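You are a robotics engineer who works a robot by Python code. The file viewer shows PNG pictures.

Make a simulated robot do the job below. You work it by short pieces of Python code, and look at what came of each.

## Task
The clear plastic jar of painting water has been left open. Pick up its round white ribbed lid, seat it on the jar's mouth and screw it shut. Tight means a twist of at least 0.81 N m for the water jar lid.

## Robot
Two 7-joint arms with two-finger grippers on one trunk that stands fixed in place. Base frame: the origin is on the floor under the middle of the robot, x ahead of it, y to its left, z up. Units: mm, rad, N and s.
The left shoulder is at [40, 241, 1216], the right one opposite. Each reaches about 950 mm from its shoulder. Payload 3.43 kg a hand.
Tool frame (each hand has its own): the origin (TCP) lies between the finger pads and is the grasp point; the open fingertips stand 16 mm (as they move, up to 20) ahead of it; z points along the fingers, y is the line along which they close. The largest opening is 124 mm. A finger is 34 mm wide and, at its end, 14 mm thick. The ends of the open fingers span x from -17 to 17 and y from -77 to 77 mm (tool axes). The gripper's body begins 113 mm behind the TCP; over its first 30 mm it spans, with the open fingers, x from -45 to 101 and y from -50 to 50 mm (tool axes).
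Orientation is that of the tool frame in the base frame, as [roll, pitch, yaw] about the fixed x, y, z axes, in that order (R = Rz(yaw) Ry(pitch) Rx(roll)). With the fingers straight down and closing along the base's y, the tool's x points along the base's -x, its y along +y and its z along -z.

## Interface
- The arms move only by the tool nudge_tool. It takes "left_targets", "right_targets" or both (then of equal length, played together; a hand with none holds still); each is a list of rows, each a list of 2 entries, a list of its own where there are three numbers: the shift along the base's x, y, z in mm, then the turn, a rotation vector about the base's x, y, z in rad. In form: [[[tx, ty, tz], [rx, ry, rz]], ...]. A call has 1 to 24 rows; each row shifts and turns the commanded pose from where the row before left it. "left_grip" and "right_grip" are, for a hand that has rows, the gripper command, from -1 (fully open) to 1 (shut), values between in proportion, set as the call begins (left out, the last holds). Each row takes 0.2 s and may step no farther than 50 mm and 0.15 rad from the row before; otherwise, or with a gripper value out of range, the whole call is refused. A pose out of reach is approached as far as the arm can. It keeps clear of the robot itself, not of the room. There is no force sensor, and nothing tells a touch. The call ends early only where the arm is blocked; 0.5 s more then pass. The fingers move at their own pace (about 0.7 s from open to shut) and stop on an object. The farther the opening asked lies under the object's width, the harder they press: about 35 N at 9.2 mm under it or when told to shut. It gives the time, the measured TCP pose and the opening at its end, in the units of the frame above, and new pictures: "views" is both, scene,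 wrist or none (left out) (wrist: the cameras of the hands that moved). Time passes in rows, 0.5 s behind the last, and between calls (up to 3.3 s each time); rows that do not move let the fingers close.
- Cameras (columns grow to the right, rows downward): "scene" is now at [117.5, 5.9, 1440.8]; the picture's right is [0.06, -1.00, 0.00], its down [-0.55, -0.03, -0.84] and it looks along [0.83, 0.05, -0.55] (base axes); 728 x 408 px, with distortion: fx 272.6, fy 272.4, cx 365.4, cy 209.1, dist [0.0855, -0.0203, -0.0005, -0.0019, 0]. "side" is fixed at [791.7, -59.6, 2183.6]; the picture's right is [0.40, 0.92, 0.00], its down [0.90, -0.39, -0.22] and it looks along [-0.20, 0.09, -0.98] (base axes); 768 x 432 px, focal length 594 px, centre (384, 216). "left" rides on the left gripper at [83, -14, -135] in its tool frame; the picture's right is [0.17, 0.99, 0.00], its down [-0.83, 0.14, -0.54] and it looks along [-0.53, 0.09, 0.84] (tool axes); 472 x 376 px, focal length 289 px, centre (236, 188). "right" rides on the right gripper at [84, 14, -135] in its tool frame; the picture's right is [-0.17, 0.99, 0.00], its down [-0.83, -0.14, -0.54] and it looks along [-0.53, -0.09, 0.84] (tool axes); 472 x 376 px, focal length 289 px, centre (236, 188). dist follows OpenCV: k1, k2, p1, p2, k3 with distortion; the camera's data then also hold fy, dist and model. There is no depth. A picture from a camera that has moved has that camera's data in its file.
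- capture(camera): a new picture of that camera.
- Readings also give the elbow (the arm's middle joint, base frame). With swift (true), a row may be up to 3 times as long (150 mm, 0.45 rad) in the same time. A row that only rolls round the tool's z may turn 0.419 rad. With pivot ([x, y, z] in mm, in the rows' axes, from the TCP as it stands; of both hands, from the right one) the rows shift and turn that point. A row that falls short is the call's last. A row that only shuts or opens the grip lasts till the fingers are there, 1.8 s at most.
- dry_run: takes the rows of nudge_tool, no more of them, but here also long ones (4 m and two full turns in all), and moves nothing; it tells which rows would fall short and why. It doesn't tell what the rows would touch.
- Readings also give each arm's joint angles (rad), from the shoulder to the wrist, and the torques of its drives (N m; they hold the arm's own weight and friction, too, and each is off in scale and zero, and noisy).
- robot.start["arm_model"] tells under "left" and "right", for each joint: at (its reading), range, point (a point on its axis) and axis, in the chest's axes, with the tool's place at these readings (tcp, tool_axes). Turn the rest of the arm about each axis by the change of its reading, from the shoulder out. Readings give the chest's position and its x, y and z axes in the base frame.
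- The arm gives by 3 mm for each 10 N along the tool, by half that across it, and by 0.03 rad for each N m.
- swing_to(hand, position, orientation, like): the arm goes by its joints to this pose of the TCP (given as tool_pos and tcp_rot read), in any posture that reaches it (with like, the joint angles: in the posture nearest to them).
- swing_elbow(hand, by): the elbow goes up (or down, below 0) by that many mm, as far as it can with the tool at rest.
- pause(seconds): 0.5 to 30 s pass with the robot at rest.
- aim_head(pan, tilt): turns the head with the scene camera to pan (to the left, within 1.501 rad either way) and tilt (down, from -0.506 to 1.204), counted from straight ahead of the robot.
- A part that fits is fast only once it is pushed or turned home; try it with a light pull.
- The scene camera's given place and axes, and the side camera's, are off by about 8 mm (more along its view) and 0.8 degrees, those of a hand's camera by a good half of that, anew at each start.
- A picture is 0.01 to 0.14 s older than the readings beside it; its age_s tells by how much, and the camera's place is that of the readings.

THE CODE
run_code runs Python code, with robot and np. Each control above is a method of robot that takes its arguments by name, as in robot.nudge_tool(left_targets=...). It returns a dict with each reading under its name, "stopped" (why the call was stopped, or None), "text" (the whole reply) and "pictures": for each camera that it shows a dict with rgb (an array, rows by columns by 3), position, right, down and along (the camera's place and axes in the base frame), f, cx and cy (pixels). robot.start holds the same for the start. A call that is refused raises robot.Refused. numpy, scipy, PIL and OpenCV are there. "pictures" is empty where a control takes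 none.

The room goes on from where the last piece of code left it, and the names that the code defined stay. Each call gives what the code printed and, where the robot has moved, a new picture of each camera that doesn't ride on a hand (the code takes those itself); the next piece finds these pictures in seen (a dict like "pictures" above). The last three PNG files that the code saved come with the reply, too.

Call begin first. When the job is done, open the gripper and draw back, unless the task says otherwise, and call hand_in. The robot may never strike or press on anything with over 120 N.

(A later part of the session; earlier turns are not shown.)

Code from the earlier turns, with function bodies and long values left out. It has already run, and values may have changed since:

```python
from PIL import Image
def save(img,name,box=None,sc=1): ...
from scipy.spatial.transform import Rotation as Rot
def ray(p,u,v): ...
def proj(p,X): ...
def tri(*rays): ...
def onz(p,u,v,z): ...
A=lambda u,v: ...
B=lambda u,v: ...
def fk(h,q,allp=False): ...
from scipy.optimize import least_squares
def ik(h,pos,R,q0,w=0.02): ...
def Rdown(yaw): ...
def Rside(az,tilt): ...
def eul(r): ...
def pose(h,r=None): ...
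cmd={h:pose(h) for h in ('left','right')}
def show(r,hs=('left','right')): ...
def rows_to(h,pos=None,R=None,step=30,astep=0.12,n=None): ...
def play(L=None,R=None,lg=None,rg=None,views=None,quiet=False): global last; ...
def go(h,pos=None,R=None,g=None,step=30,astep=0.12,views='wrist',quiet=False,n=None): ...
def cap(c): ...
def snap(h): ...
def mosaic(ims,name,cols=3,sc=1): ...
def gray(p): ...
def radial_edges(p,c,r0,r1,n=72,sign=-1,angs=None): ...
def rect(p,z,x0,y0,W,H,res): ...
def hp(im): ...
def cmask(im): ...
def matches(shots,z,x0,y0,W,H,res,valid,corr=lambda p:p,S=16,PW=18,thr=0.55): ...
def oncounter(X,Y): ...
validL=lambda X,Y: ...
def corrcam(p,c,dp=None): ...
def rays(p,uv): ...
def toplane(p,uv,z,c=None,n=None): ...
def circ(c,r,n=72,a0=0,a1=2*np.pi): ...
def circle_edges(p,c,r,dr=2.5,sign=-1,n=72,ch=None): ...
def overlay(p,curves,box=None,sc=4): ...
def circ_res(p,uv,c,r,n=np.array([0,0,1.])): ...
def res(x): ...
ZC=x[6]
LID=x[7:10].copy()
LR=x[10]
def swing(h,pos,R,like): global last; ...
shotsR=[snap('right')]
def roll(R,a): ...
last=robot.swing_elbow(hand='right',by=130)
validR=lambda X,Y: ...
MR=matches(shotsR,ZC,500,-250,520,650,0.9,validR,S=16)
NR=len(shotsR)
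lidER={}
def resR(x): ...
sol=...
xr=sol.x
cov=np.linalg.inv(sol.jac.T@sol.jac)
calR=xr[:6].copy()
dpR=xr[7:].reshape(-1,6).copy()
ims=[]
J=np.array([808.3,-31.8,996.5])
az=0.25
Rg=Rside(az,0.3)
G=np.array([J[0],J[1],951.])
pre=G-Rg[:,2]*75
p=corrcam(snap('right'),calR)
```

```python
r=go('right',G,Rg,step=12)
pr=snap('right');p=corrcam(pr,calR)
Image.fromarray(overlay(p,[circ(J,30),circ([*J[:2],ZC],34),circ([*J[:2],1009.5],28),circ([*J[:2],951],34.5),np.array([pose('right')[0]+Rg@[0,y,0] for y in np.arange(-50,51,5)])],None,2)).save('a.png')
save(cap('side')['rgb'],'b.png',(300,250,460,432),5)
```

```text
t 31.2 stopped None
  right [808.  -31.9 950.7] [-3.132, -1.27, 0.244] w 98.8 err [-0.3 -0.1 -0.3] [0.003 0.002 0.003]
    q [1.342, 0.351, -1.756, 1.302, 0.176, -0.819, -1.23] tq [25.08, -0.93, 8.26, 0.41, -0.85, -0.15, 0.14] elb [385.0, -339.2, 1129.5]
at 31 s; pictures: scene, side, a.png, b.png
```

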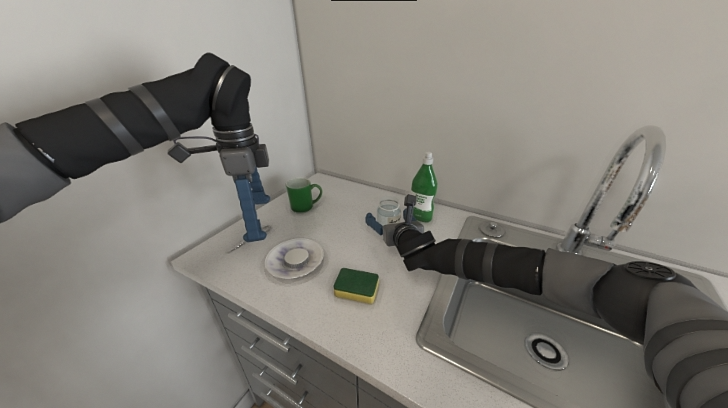

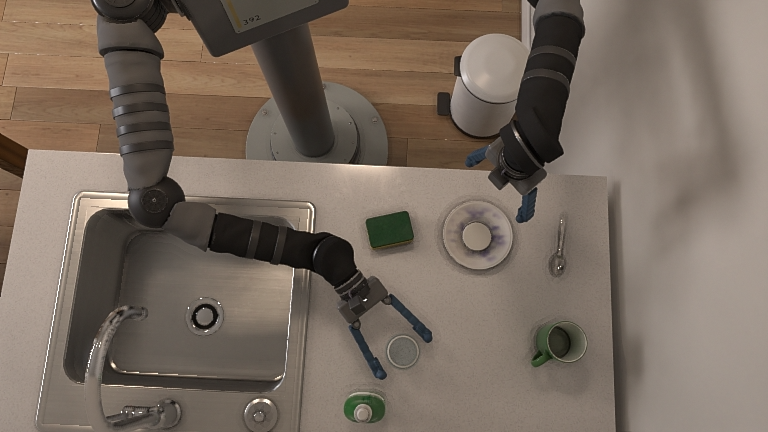

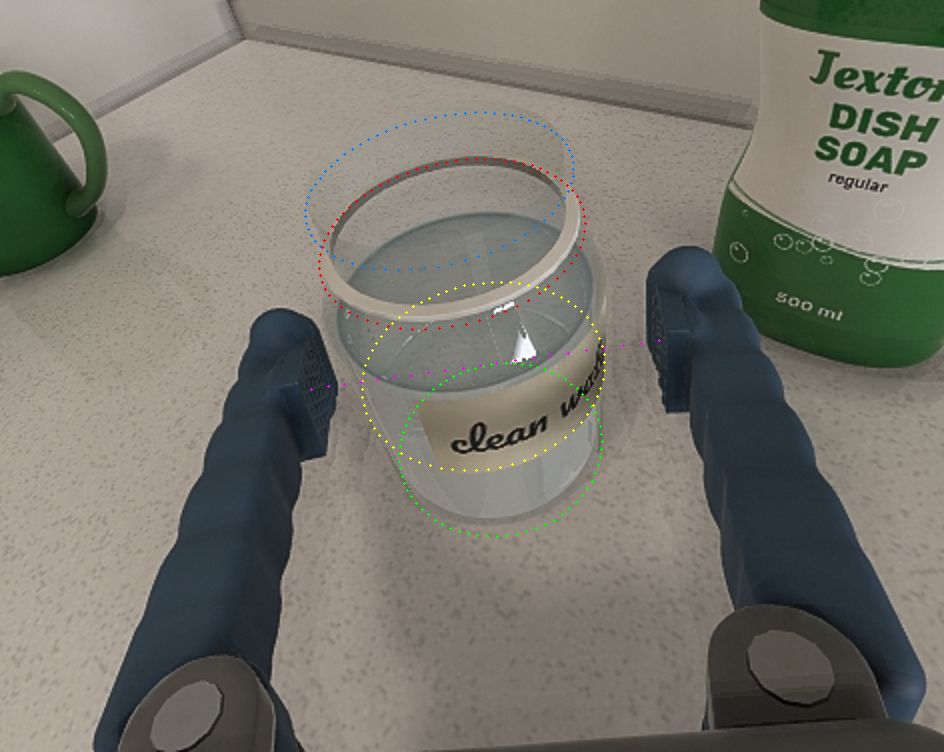

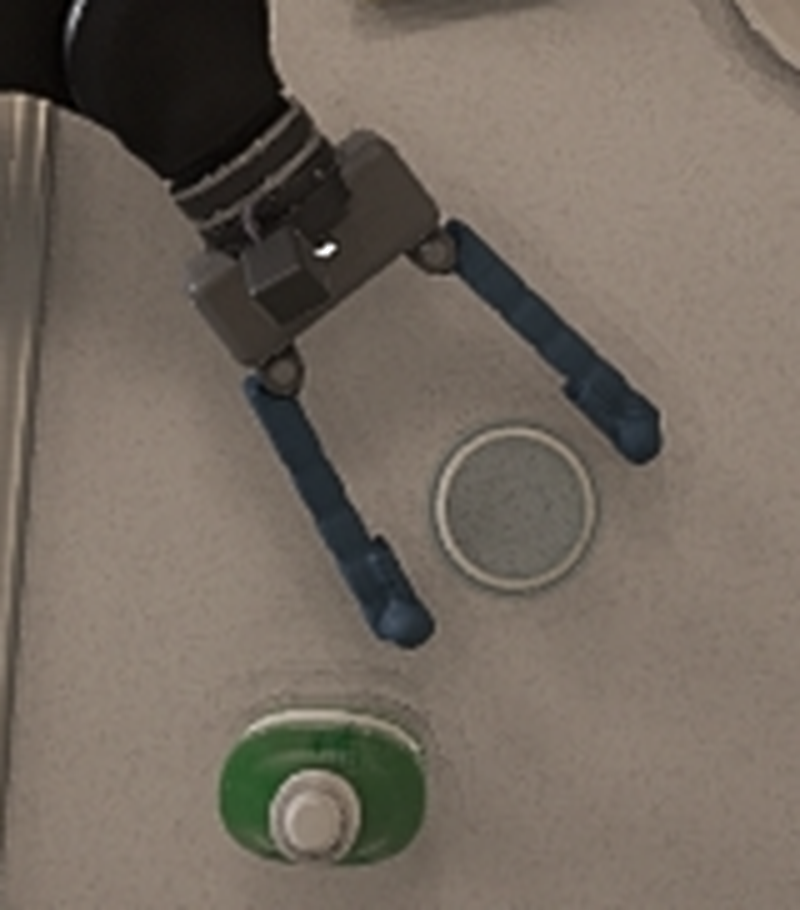

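```python
Z=[[0,0,0],[0,0,0]]
G=G+np.array([np.cos(az),np.sin(az),0])*2.5
r=go('right',G,Rg,g=-0.22,n=3)
r=play(R=[Z]*3,rg=-0.06)
r=play(R=[Z]*3,rg=0.2)
pr=snap('right');p=corrcam(pr,calR)
save(pr['rgb'],'a.png',sc=2)
save(cap('side')['rgb'],'b.png',(300,250,460,432),5)
```

```text
t 32.6 stopped None
  right [811.  -30.8 952. ] [-3.131, -1.27, 0.244] w 76.0 err [0.3 0.4 1. ] [0.003 0.002 0.004]
    q [1.342, 0.346, -1.756, 1.292, 0.176, -0.812, -1.232] tq [24.89, -1.4, 7.97, 0.46, -0.82, -0.21, 0.02] elb [383.8, -337.3, 1128.4]
t 33.7 stopped None
  right [811.  -30.5 952.2] [-3.135, -1.269, 0.25] w 68.9 err [0.3 0.7 1.2] [0.001 0.002 0.006]
    q [1.342, 0.346, -1.756, 1.292, 0.176, -0.813, -1.232] tq [24.51, 0.02, 7.65, 0.12, -0.62, -0.3, 0.11] elb [385.6, -332.4, 1131.3]
t 34.9 stopped None
  right [809.9 -30.9 951.6] [3.14, -1.269, 0.254] w 68.9 err [-0.8  0.3  0.6] [-0.001  0.002  0.003]
    q [1.342, 0.346, -1.758, 1.292, 0.176, -0.813, -1.234] tq [24.76, -1.58, 7.92, 0.55, -0.71, -0.18, 0.09] elb [383.8, -337.9, 1130.8]
at 35 s; pictures: scene, side, a.png, b.png
```

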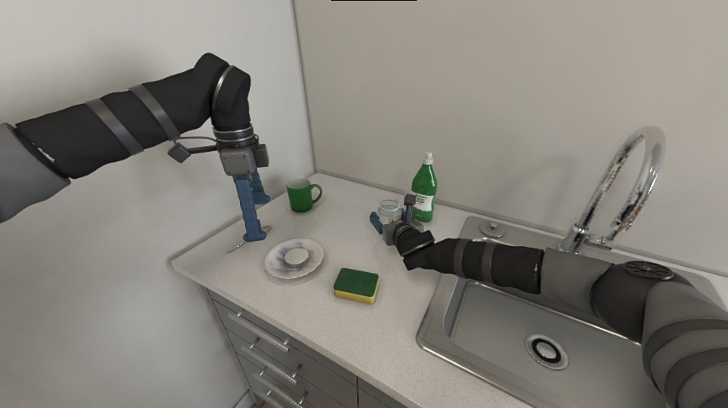

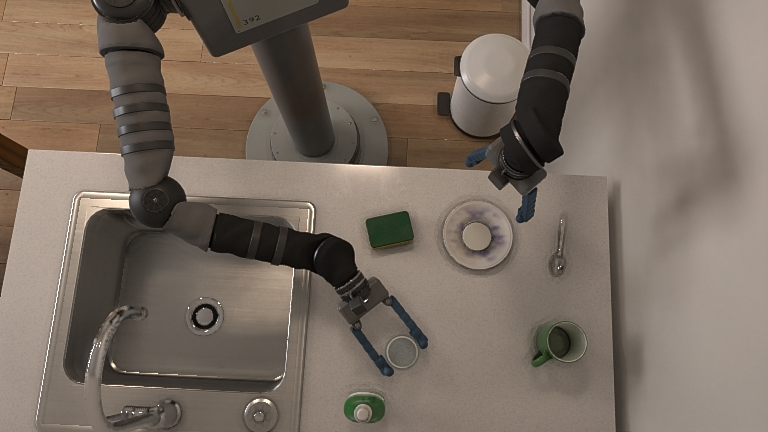

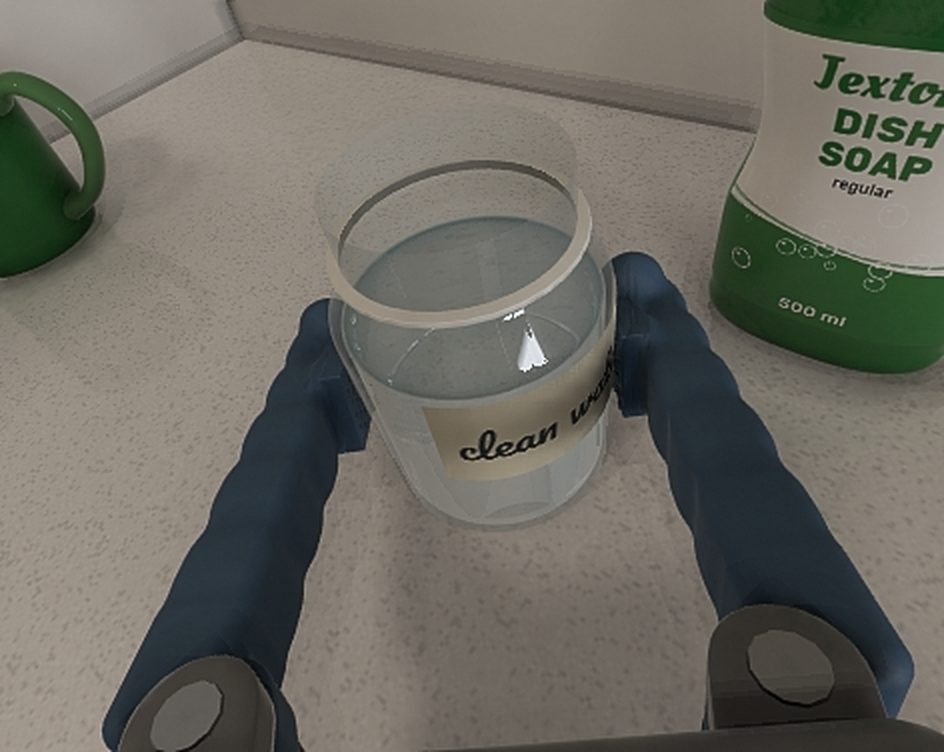

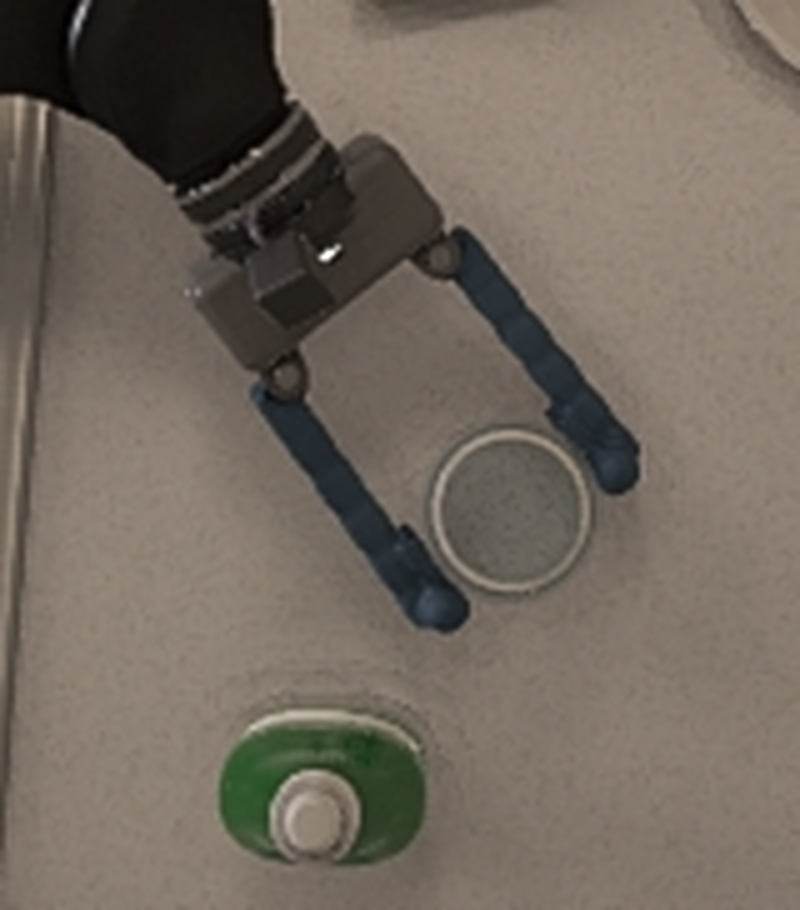

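```python
def smooth_rows(h,pos=None,R=None,n=12):
    cp,cR=cmd[h]
    d=(np.array(pos,float)-cp) if pos is not None else np.zeros(3)
    rv=Rot.from_matrix(R@cR.T).as_rotvec() if R is not None else np.zeros(3)
    w=np.diff((1-np.cos(np.linspace(0,np.pi,n+1)))/2)
    return [[(d*k).tolist(),(rv*k).tolist()] for k in w]
JARHOME=(G.copy(),Rg.copy());prHeld=pr
r=play(R=smooth_rows('right',G+[0,0,25],None,6),rg=1.0)
pr=snap('right')
W=np.array([610,-82,G[2]]);Rw=Rside(0.65,0.3)
rows=smooth_rows('right',W+[0,0,25],Rw,20)
print(robot.dry_run(right_targets=rows)['text'])
mosaic([prHeld['rgb'],pr['rgb']],'a.png',2,sc=1.5)
```

```text
t 37.3 stopped None
  right [809.9 -30.9 975.6] [3.14, -1.271, 0.254] w 68.9 err [-0.8  0.3 -0.4] [-0.    -0.     0.003]
    q [1.396, 0.36, -1.775, 1.33, 0.237, -0.833, -1.244] tq [24.77, -0.91, 8.46, 0.47, -0.83, -0.3, 0.03] elb [385.5, -337.7, 1143.6]
every row is in reach
at 37 s; pictures: scene, side, a.png
```

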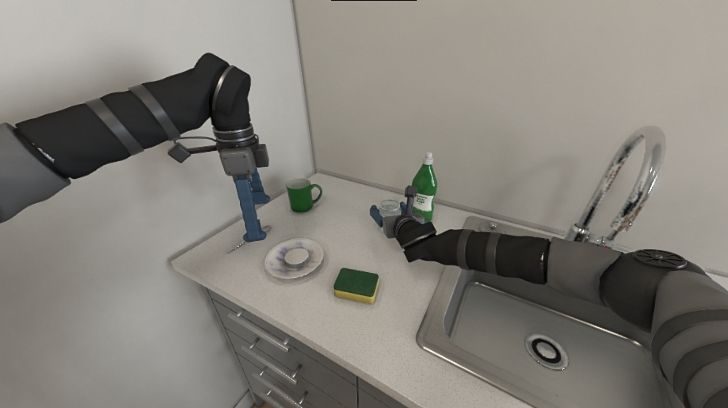

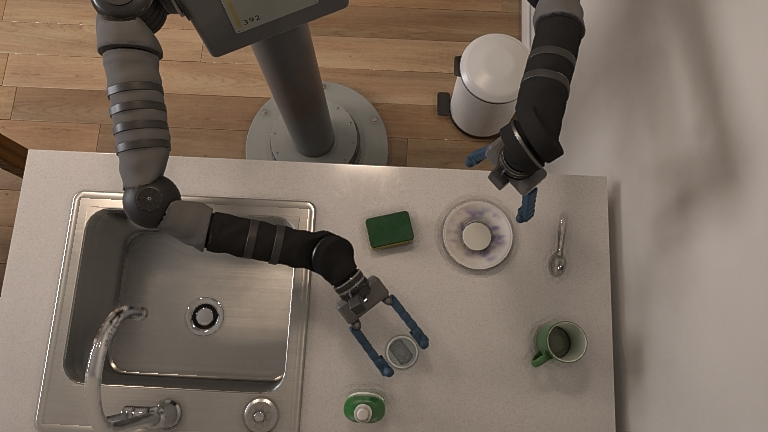

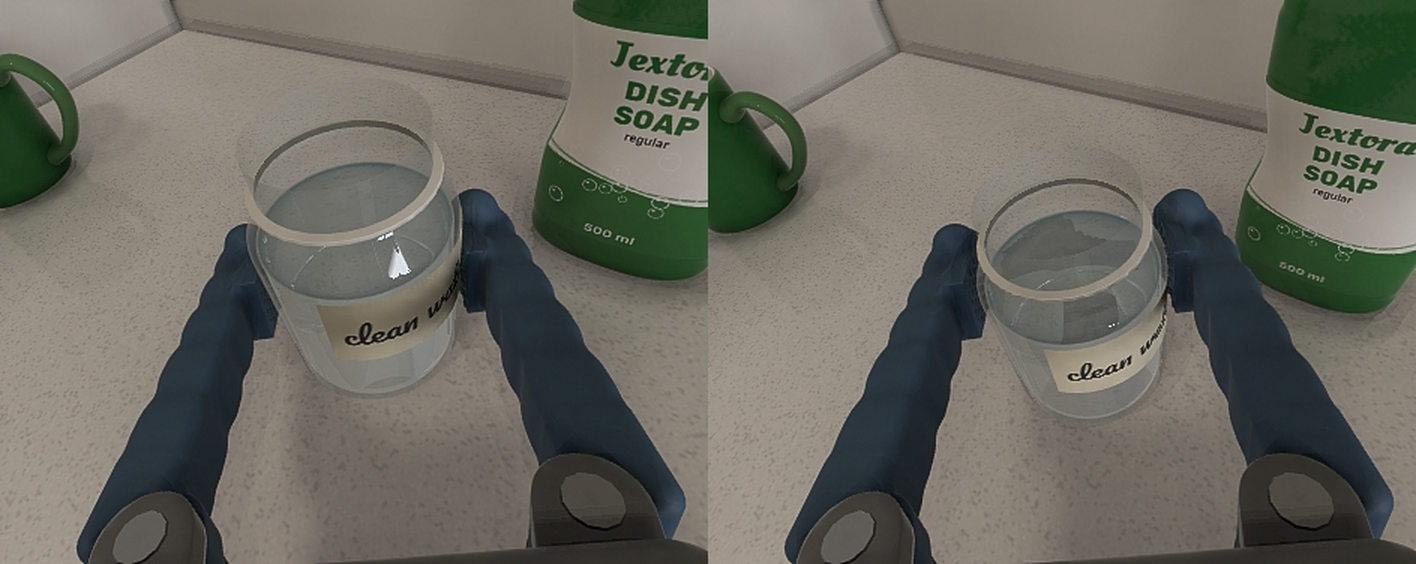

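```python
pr=snap('right');p=corrcam(pr,calR)
J=np.array([810.5,-32,997.])
a=overlay(p,[circ(J,30),circ([*J[:2],ZC],34),circ([*J[:2],1010.5],28)],(130,60,370,320),3)
b=overlay(corrcam(prHeld,calR),[circ(J,30),circ([*J[:2],ZC],34),circ([*J[:2],1010.5],28)],(130,40,370,300),3)
mosaic([b,a],'a.png',2)
save(cap('side')['rgb'],'b.png',(340,290,450,400),8)
save(cap('scene')['rgb'],'c.png',(340,160,460,280),7)
print(last['text'])
```

```text
t: 37.3
left_tool_pos: [600.8, 258.6, 1097.9]
left_tcp_rot: [-3.14, 0.001, 1.861]
left_grip_width: 124.1
left_joint angles: [1.735, 0.691, -1.471, 1.4, -2.283, 2.248, 1.78]
left_joint torques: [19.88, 0.29, 7.48, -0.5, -0.02, -0.12, 0.32]
left_elbow: [338.3, 450.7, 1269.5]
right_tool_pos: [809.9, -30.9, 975.6]
right_tcp_rot: [3.14, -1.271, 0.254]
right_grip_width: 68.9
right_joint angles: [1.396, 0.36, -1.775, 1.33, 0.237, -0.833, -1.244]
right_joint torques: [24.77, -0.91, 8.46, 0.47, -0.83, -0.3, 0.03]
right_elbow: [385.5, -337.7, 1143.6]
right joints allow a turn about the tool's z of: [4.014, -2.443]
chest position: [0.2, 0.3, 1214.6]
chest axes: [[1.0, 0.0, 0.0], [0.0, 1.0, 0.0], [0.0, 0.0, 1.0]]
head pan, tilt: [0.061, 0.581]
at 37 s; pictures: a.png, b.png, c.png
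```

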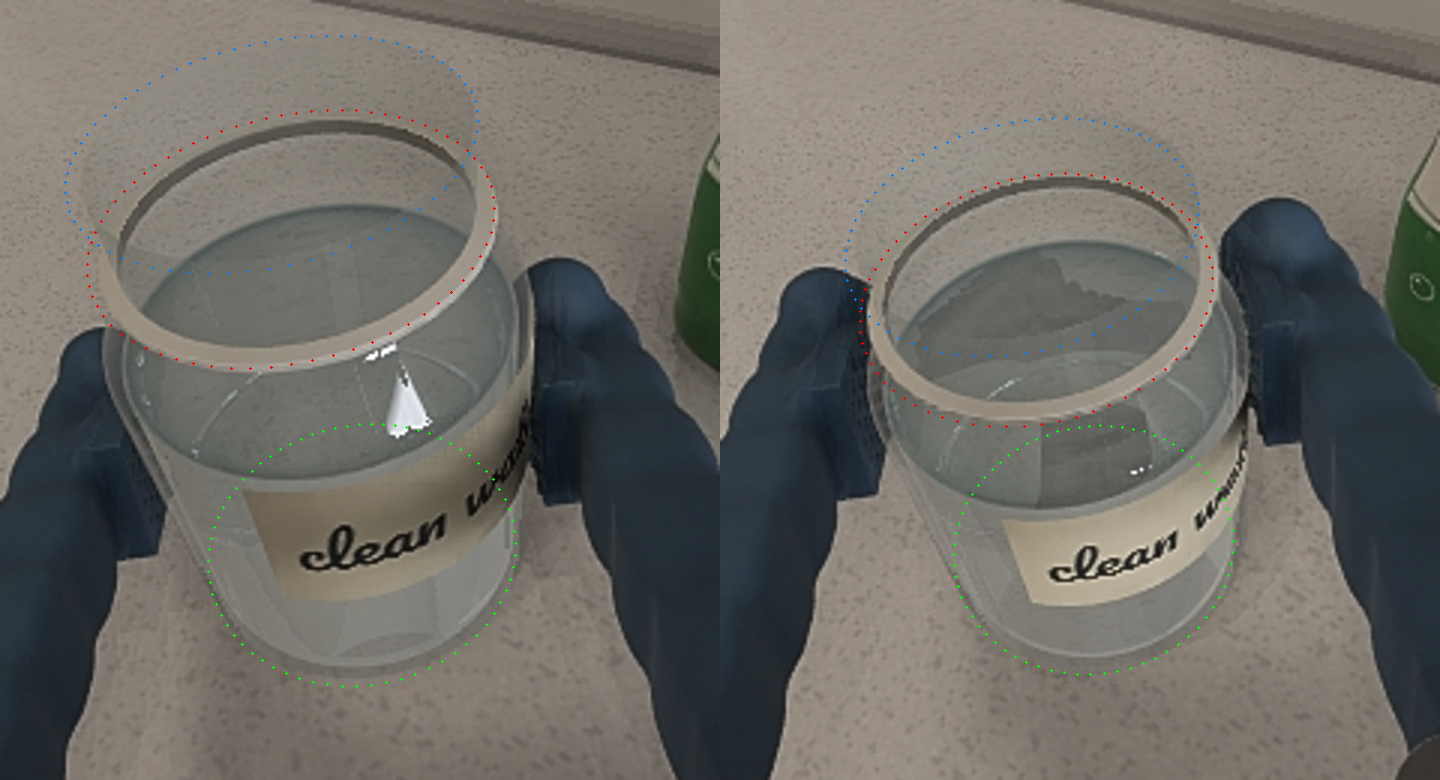

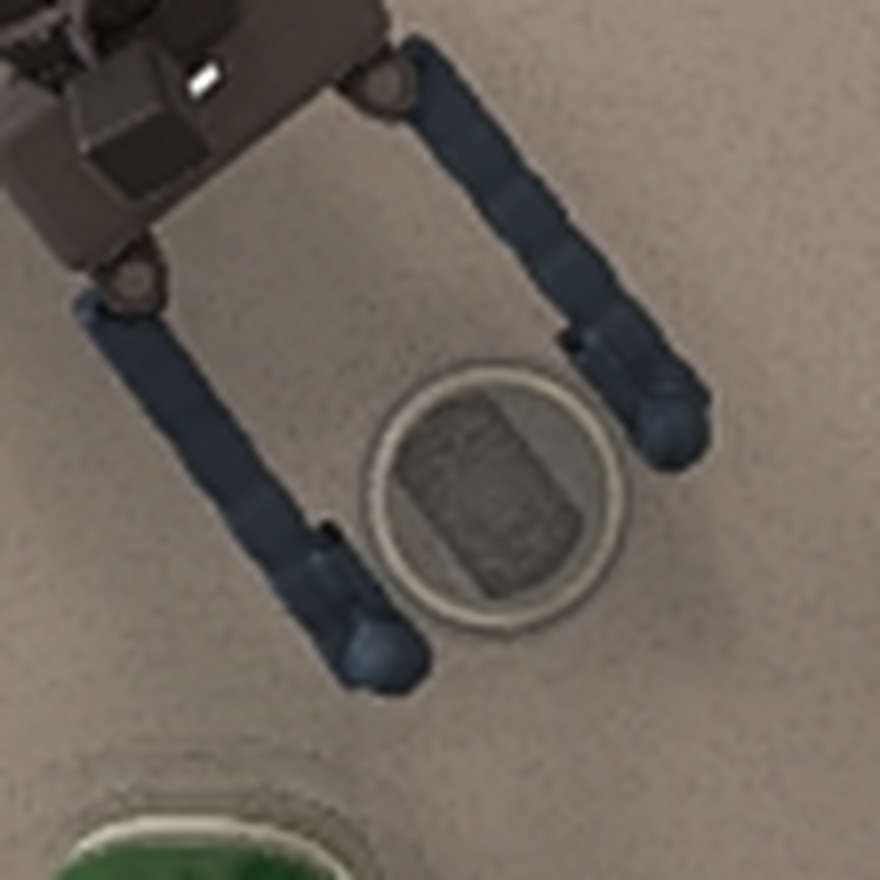

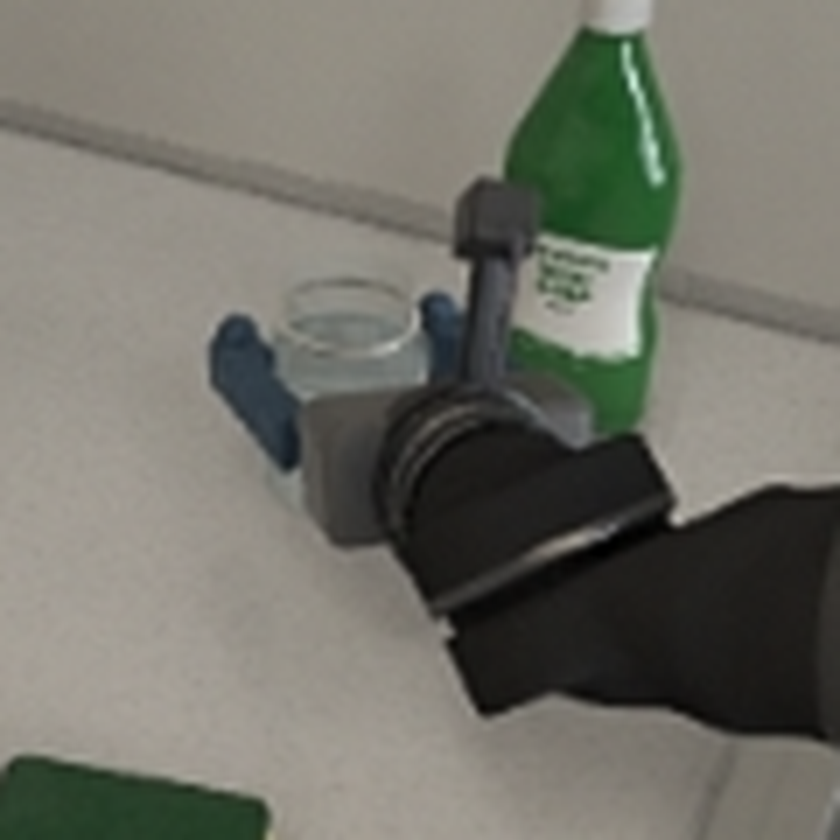

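```python
r=play(R=[Z]*3,rg=-0.45)
r=play(R=smooth_rows('right',G+[0,0,-2],None,6))
r=play(R=[Z],rg=1.0)
r=play(R=[Z]*3)
prHeld=snap('right')
save(prHeld['rgb'],'a.png',sc=2)
```

```text
t 38.5 stopped None
  right [809.9 -30.9 975.6] [3.14, -1.271, 0.256] w 90.6 err [-0.8  0.3 -0.4] [-0.    -0.     0.004]
    q [1.396, 0.36, -1.775, 1.33, 0.237, -0.833, -1.244] tq [24.68, -0.22, 8.54, 0.06, -0.76, -0.24, 0.05] elb [385.5, -337.7, 1143.6]
t 40.1 stopped None
  right [810.1 -30.9 948.2] [3.14, -1.271, 0.254] w 90.6 err [-0.6  0.3 -0.8] [-0.    -0.     0.003]
    q [1.344, 0.342, -1.77, 1.285, 0.162, -0.81, -1.215] tq [23.94, -1.18, 8.14, 0.45, -0.91, -0.39, 0.1] elb [386.5, -336.3, 1129.6]
t 41.5 stopped None
  right [810.1 -30.8 948.1] [-3.138, -1.274, 0.249] w 68.8 err [-0.6  0.4 -0.9] [ 0.002 -0.003  0.002]
    q [1.344, 0.342, -1.768, 1.285, 0.162, -0.81, -1.213] tq [24.77, -1.15, 8.06, 0.73, -0.7, -0.24, 0.08] elb [384.0, -338.1, 1129.2]
t 42.2 stopped None
  right [810.1 -30.8 948.1] [-3.138, -1.274, 0.249] w 68.8 err [-0.6  0.4 -0.9] [ 0.002 -0.003  0.002]
    q [1.344, 0.342, -1.768, 1.285, 0.162, -0.81, -1.213] tq [24.18, -0.7, 7.89, 0.63, -0.75, -0.4, 0.05] elb [384.0, -338.1, 1129.2]
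at 42 s; pictures: scene, side, a.png
```

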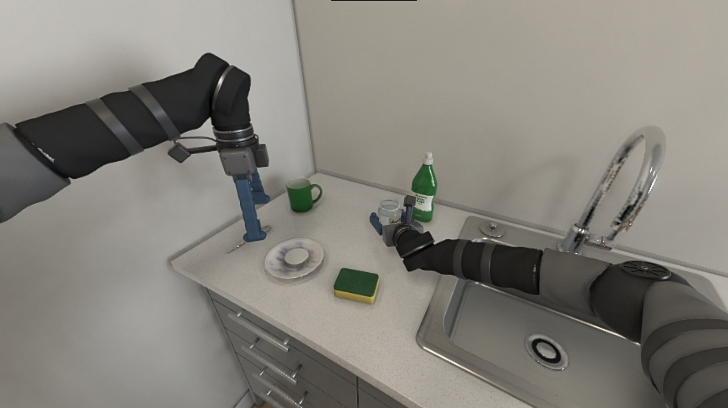

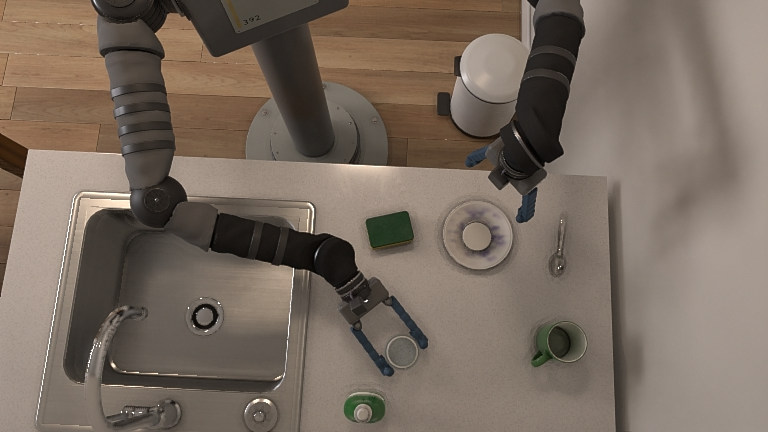

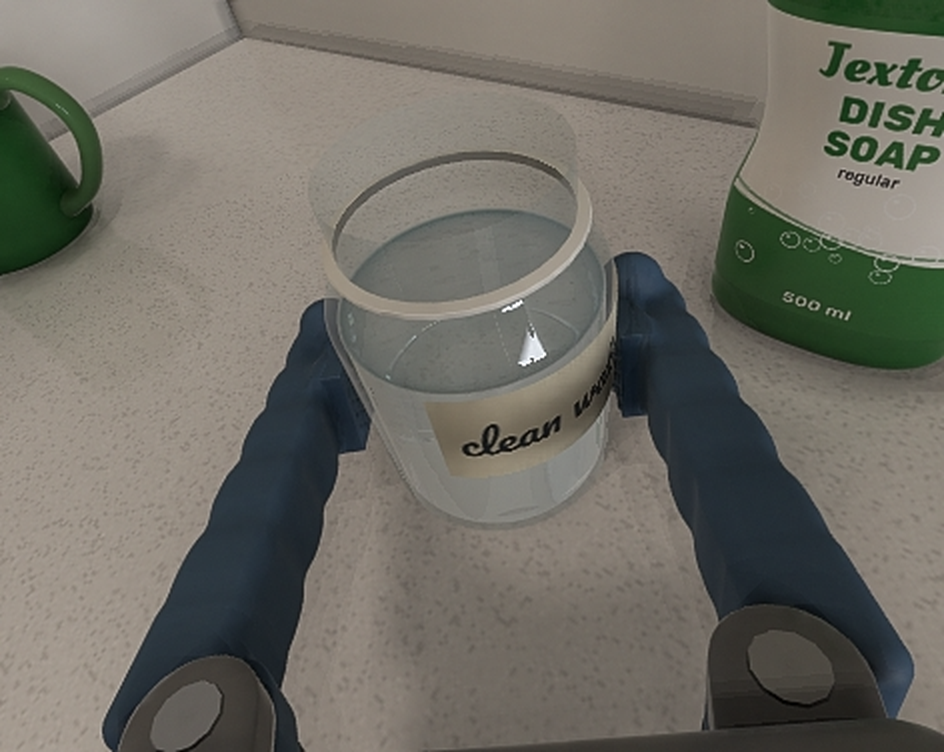

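```python
G=cmd['right'][0].copy();JARHOME=(G.copy(),Rg.copy())
r=play(R=smooth_rows('right',G+[0,0,8],None,4))
pr=snap('right')
mosaic([prHeld['rgb'][30:290,120:360],pr['rgb'][30:290,120:360]],'a.png',2,sc=3)
```

```text
t 43.6 stopped None
  right [810.1 -33.2 956.9] [-3.139, -1.274, 0.25] w 68.8 err [-0.6 -2.  -0.1] [ 0.002 -0.003  0.003]
    q [1.358, 0.349, -1.768, 1.302, 0.185, -0.819, -1.225] tq [27.14, -0.77, 9.3, 0.62, -1.07, -0.51, 0.07] elb [383.7, -339.3, 1133.9]
at 44 s; pictures: scene, side, a.png
```

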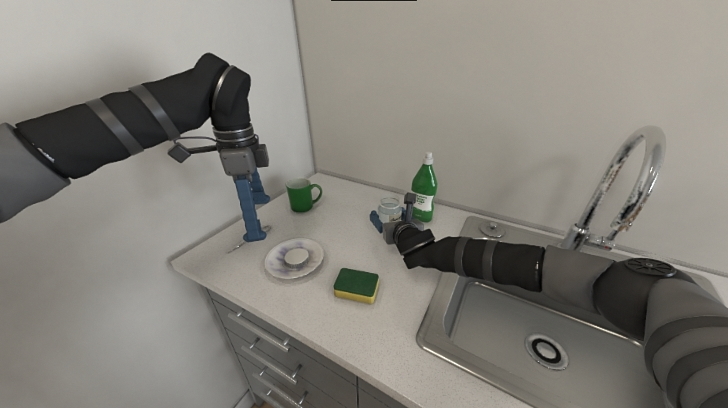

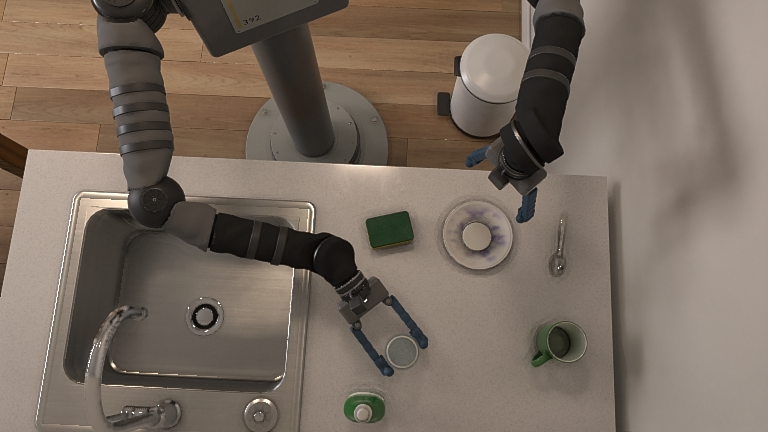

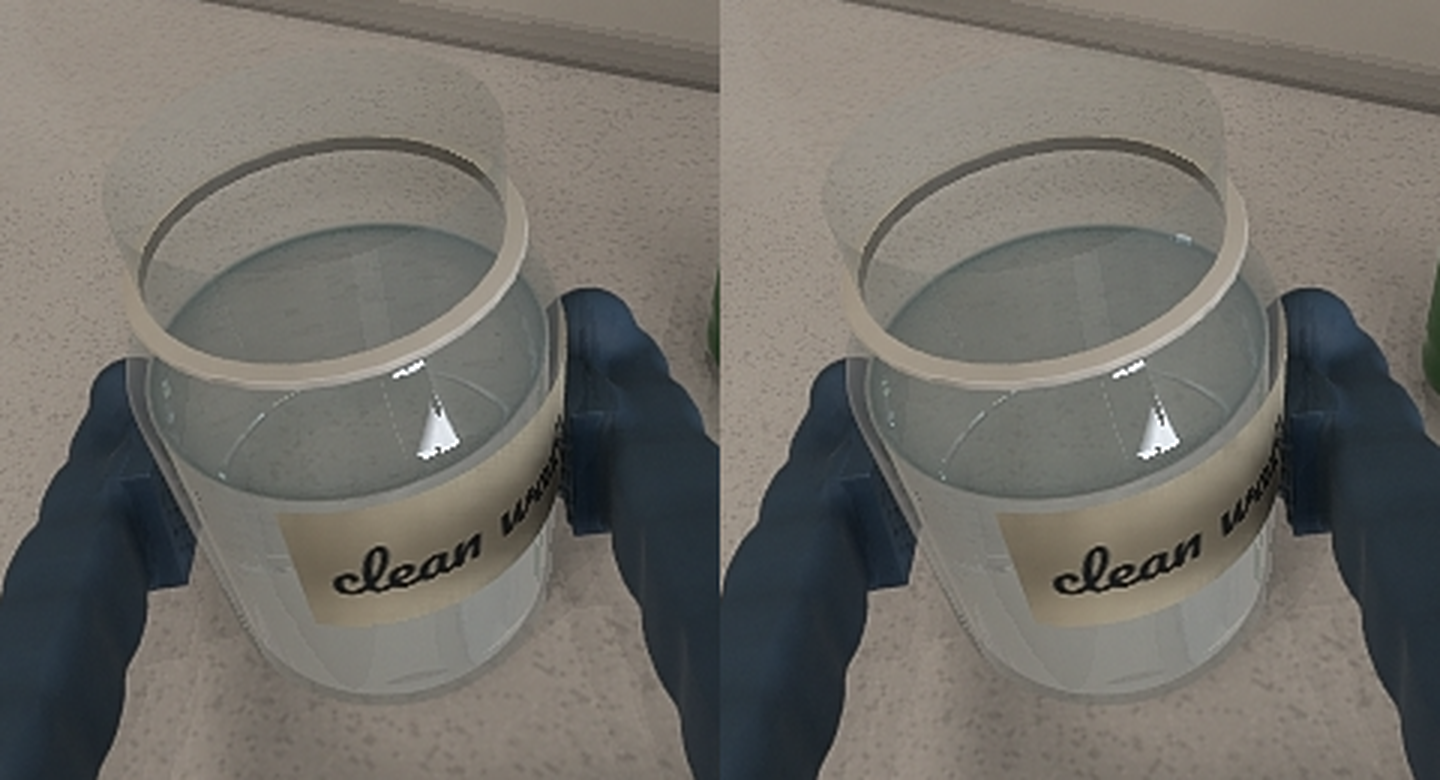

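```python
r=play(R=smooth_rows('right',G+[0,0,25],None,5),quiet=True)
W=np.array([610,-82,G[2]]);Rw=Rside(0.65,0.3)
r=play(R=smooth_rows('right',W+[0,0,25],Rw,22))
pr=snap('right')
save(pr['rgb'],'a.png',sc=2)
```

```text
t 49.6 stopped None
  right [609.8 -81.8 973. ] [3.127, -1.273, 0.658] w 68.8 err [-0.2  0.2 -1. ] [-0.002 -0.004 -0.006]
    q [1.365, 0.892, -1.831, 2.044, -0.084, -0.634, -1.309] tq [19.54, 1.43, 9.15, 2.53, -0.97, -0.37, 0.08] elb [286.4, -506.5, 1158.0]
at 50 s; pictures: scene, side, a.png
```

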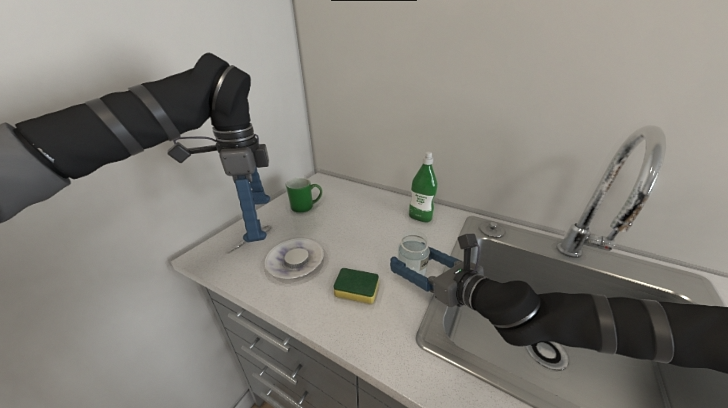

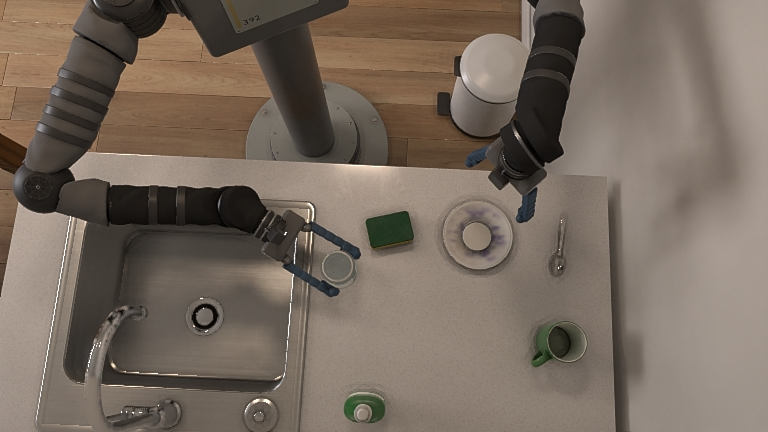

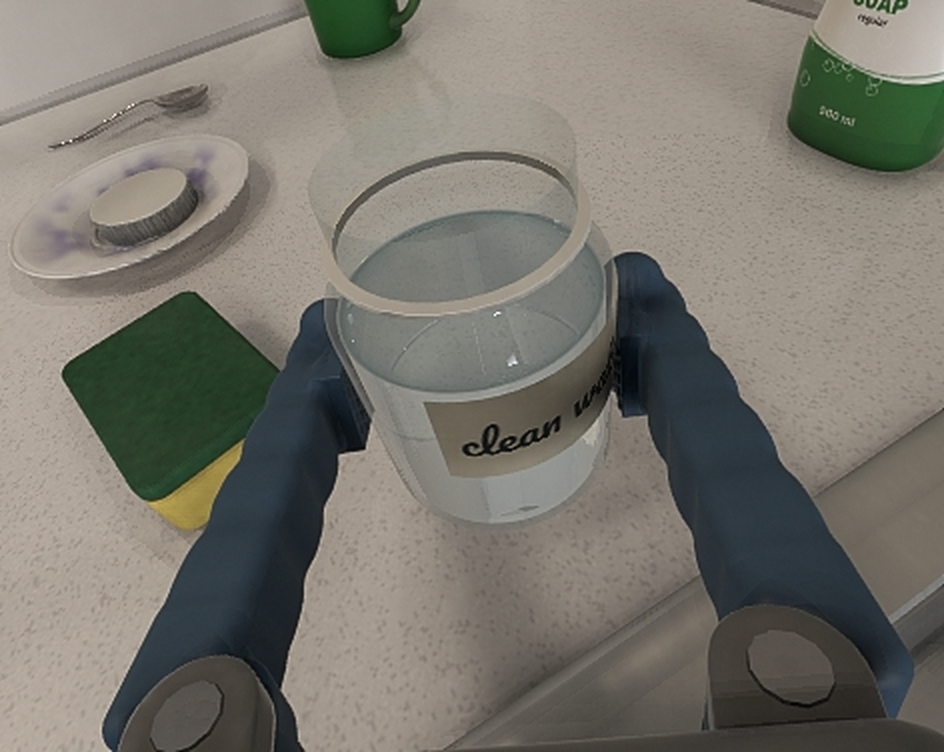

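```python
def tq(h,n=6):
    global last
    T=[]
    for i in range(n):
        r=robot.pause(seconds=0.5);T.append(r[h+'_joint torques'])
    last=r
    return np.mean(T,0),np.std(T,0)
r=play(R=smooth_rows('right',W+[0,0,4],None,6));print(tq('right',4))
for dz in (2,0.5,-1):
    r=play(R=smooth_rows('right',W+[0,0,dz],None,2));print(dz,tq('right',4))
pr=snap('right')
save(pr['rgb'],'a.png',sc=2)
```

```text
t 51.3 stopped None
  right [609.  -82.3 951.8] [3.127, -1.273, 0.66] w 68.8 err [-1.  -0.3 -1.2] [-0.002 -0.004 -0.004]
    q [1.3, 0.881, -1.812, 2.012, -0.155, -0.623, -1.286] tq [18.54, 1.01, 9.49, 2.61, -1.03, -0.45, 0.11] elb [284.3, -506.2, 1141.7]
(array([19.438,  1.285,  9.662,  2.562, -1.005, -0.378,  0.1  ]), array([0.127, 0.299, 0.171, 0.187, 0.03 , 0.031, 0.08 ]))
t 54.0 stopped None
  right [609.  -82.7 950.1] [3.127, -1.274, 0.661] w 68.8 err [-1.  -0.7 -0.9] [-0.001 -0.005 -0.003]
    q [1.297, 0.881, -1.81, 2.009, -0.159, -0.623, -1.286] tq [18.86, 0.48, 9.85, 2.9, -1.05, -0.27, 0.08] elb [286.5, -504.5, 1138.3]
2 (array([19.207,  0.995,  9.34 ,  2.648, -0.953, -0.36 ,  0.075]), array([0.187, 0.374, 0.416, 0.264, 0.023, 0.066, 0.033]))
t 56.8 stopped None
  right [610.6 -82.  949.2] [3.129, -1.274, 0.659] w 68.8 err [ 0.6  0.  -0.3] [-0.001 -0.005 -0.003]
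    q [1.292, 0.88, -1.808, 2.005, -0.166, -0.62, -1.283] tq [18.53, 0.21, 9.6, 2.53, -0.96, -0.45, 0.12] elb [287.3, -502.8, 1135.7]
0.5 (array([18.913,  1.193,  9.455,  2.708, -0.997, -0.345,  0.072]), array([0.322, 0.351, 0.175, 0.291, 0.031, 0.021, 0.039]))
t 59.5 stopped None
  right [610.2 -82.9 948.3] [3.129, -1.274, 0.659] w 68.8 err [ 0.2 -0.9  0.3] [-0.001 -0.005 -0.003]
    q [1.29, 0.88, -1.806, 2.007, -0.168, -0.623, -1.283] tq [18.5, 2.04, 8.85, 2.71, -0.89, -0.41, 0.09] elb [286.4, -504.3, 1137.5]
-1 (array([18.258,  1.44 ,  8.49 ,  2.612, -0.747, -0.272,  0.042]), array([0.614, 0.348, 0.456, 0.161, 0.044, 0.086, 0.04 ]))
at 62 s; pictures: scene, side, a.png
```

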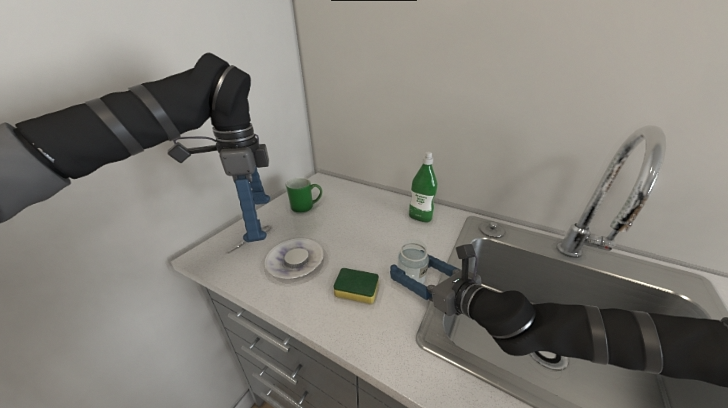

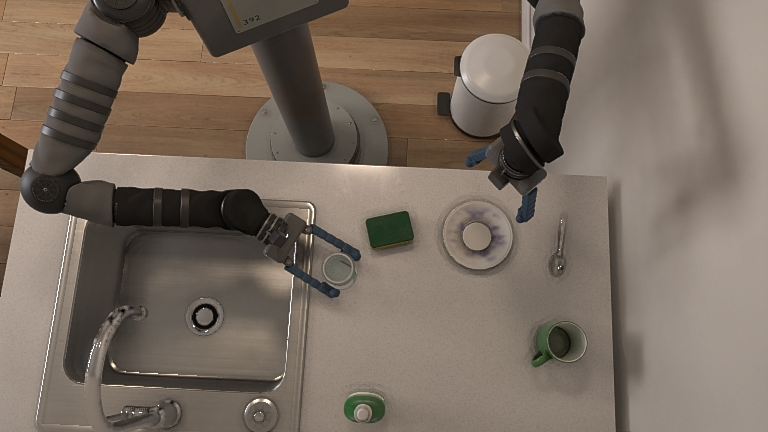

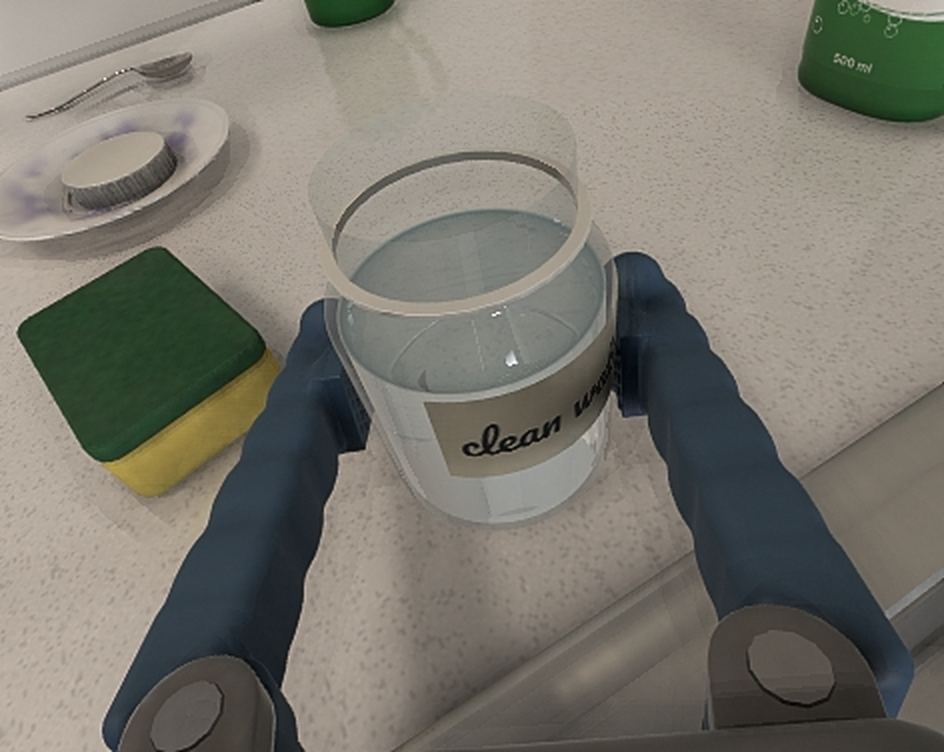

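```python
r=play(R=smooth_rows('right',W+[0,0,-2],None,2));print(tq('right',3))
yaw0=np.pi+0.2+4.8-2*np.pi
rows=rows_to('left',[610,-82,1130],Rdown(yaw0))
print(robot.dry_run(left_targets=rows)['text'])
r=go('left',[610,-82,1130],Rdown(yaw0),g=-0.3,views=None)
r=go('left',[610,-82,1080],Rdown(yaw0),step=15,views=None)
shotsJ=[snap('left')]
save(shotsJ[0]['rgb'],'a.png',sc=2)
```

```text
t 62.0 stopped None
  right [609.5 -82.8 948.2] [3.133, -1.272, 0.652] w 68.8 err [-0.5 -0.8  1.2] [-0.001 -0.003 -0.006]
    q [1.288, 0.881, -1.806, 2.005, -0.169, -0.618, -1.281] tq [16.87, 2.12, 6.75, 2.27, -0.36, 0.03, -0.01] elb [284.4, -505.5, 1138.4]
(array([16.283,  1.407,  6.893,  2.33 , -0.46 , -0.04 ,  0.017]), array([0.249, 0.125, 0.219, 0.252, 0.059, 0.024, 0.024]))
every row is in reach
t 66.5 stopped None
  left [ 609.9  -82.4 1131.1] [-3.14, -0.003, 1.861] w 80.8 err [-0.1 -0.4  1.1] [0.002 0.002 0.003]
    q [1.805, -0.155, -1.468, 0.728, -2.264, 2.241, 1.965] tq [21.74, 4.63, 4.37, -0.51, -0.12, -0.16, 0.37] elb [387.8, 153.9, 1302.7]
t 67.8 stopped None
  left [ 610.3  -83.2 1081.5] [3.142, -0.001, 1.861] w 80.8 err [ 0.3 -1.2  1.5] [0.001 0.001 0.003]
    q [1.71, -0.117, -1.456, 0.831, -2.285, 2.159, 2.066] tq [21.92, 3.58, 5.14, 0.08, -0.05, -0.23, 0.41] elb [397.3, 167.7, 1269.2]
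at 68 s; pictures: scene, side, a.png
```

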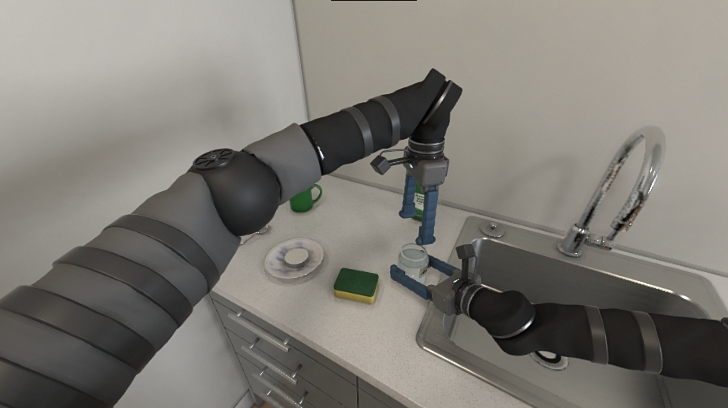

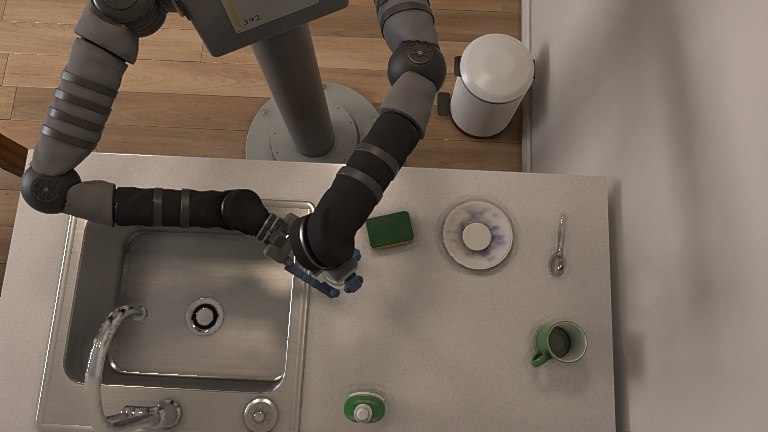

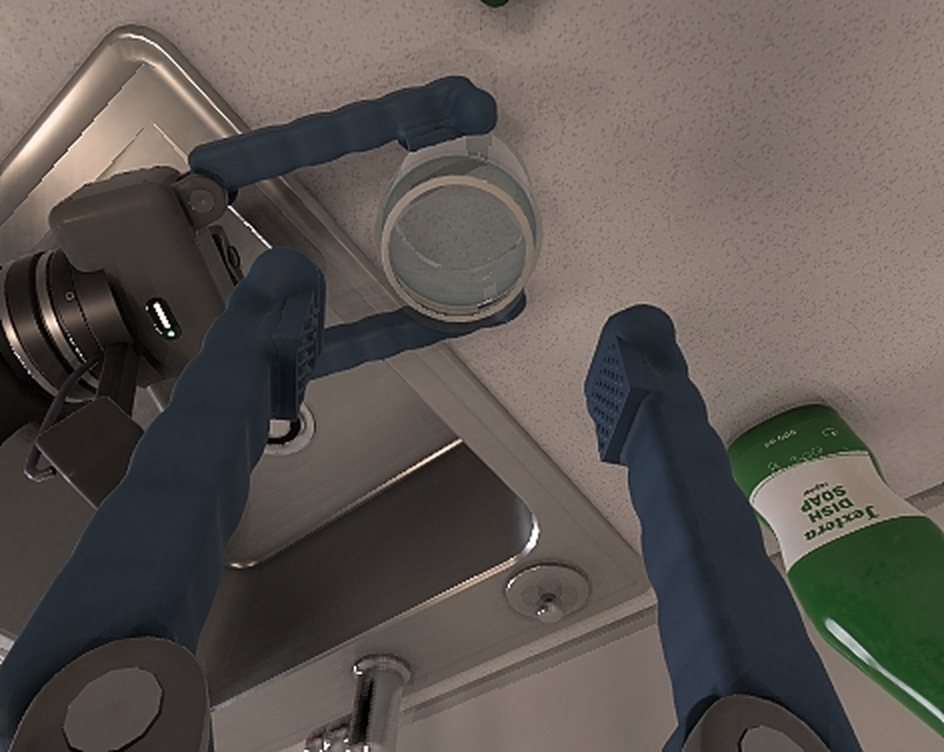

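```python
r=go('left',[610,-82,1055],Rdown(yaw0),step=15,views=None)
shotsJ.append(snap('left'))
for k in range(1,5):
    go('left',None,Rdown(yaw0-k*1.1),astep=0.28,views=None)
    shotsJ.append(snap('left'))
mosaic([p['rgb'] for p in shotsJ],'a.png')
```

```text
t 68.8 stopped None
  left [ 609.4  -82.8 1056.5] [-3.14, -0.001, 1.861] w 80.8 err [-0.6 -0.8  1.5] [0.001 0.002 0.003]
    q [1.649, -0.108, -1.421, 0.86, -2.347, 2.147, 2.087] tq [21.87, 2.63, 5.43, 0.66, -0.05, -0.21, 0.4] elb [398.6, 170.8, 1250.5]
t 70.2 stopped None
  left [ 610.2  -81.6 1056.1] [-3.14, -0.001, 0.757] w 80.8 err [0.2 0.4 1.1] [ 0.002  0.    -0.001]
    q [1.71, -0.101, -1.555, 0.864, -2.154, 2.047, 1.04] tq [22.68, 2.96, 4.91, -1.22, 0.07, -0.05, 0.33] elb [397.5, 170.9, 1268.7]
t 71.7 stopped None
  left [ 609.7  -81.6 1056.1] [-3.137, -0.003, -0.346] w 80.8 err [-0.3  0.4  1.1] [ 0.003 -0.004 -0.004]
    q [1.747, -0.099, -1.63, 0.873, -2.047, 1.99, -0.03] tq [21.78, 3.65, 5.78, -1.34, -0.09, -0.11, 0.28] elb [396.2, 173.8, 1276.5]
t 73.1 stopped None
  left [ 609.1  -82.2 1055.8] [-3.14, 0.001, -1.448] w 80.8 err [-0.9 -0.2  0.8] [ 0.001 -0.002 -0.006]
    q [1.789, -0.103, -1.723, 0.876, -1.916, 1.922, -1.105] tq [22.16, 3.27, 4.94, -2.16, 0.12, -0.05, 0.28] elb [392.9, 171.9, 1290.8]
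t 74.6 stopped None
  left [ 608.7  -83.  1055.7] [-3.139, 0.001, -2.544] w 80.8 err [-1.3 -1.   0.7] [-0.002 -0.002 -0.002]
    q [1.822, -0.108, -1.792, 0.874, -1.819, 1.873, -2.192] tq [22.38, 3.56, 4.76, -3.18, 0.12, -0.03, 0.3] elb [391.3, 173.2, 1296.5]
at 75 s; pictures: scene, side, a.png
```

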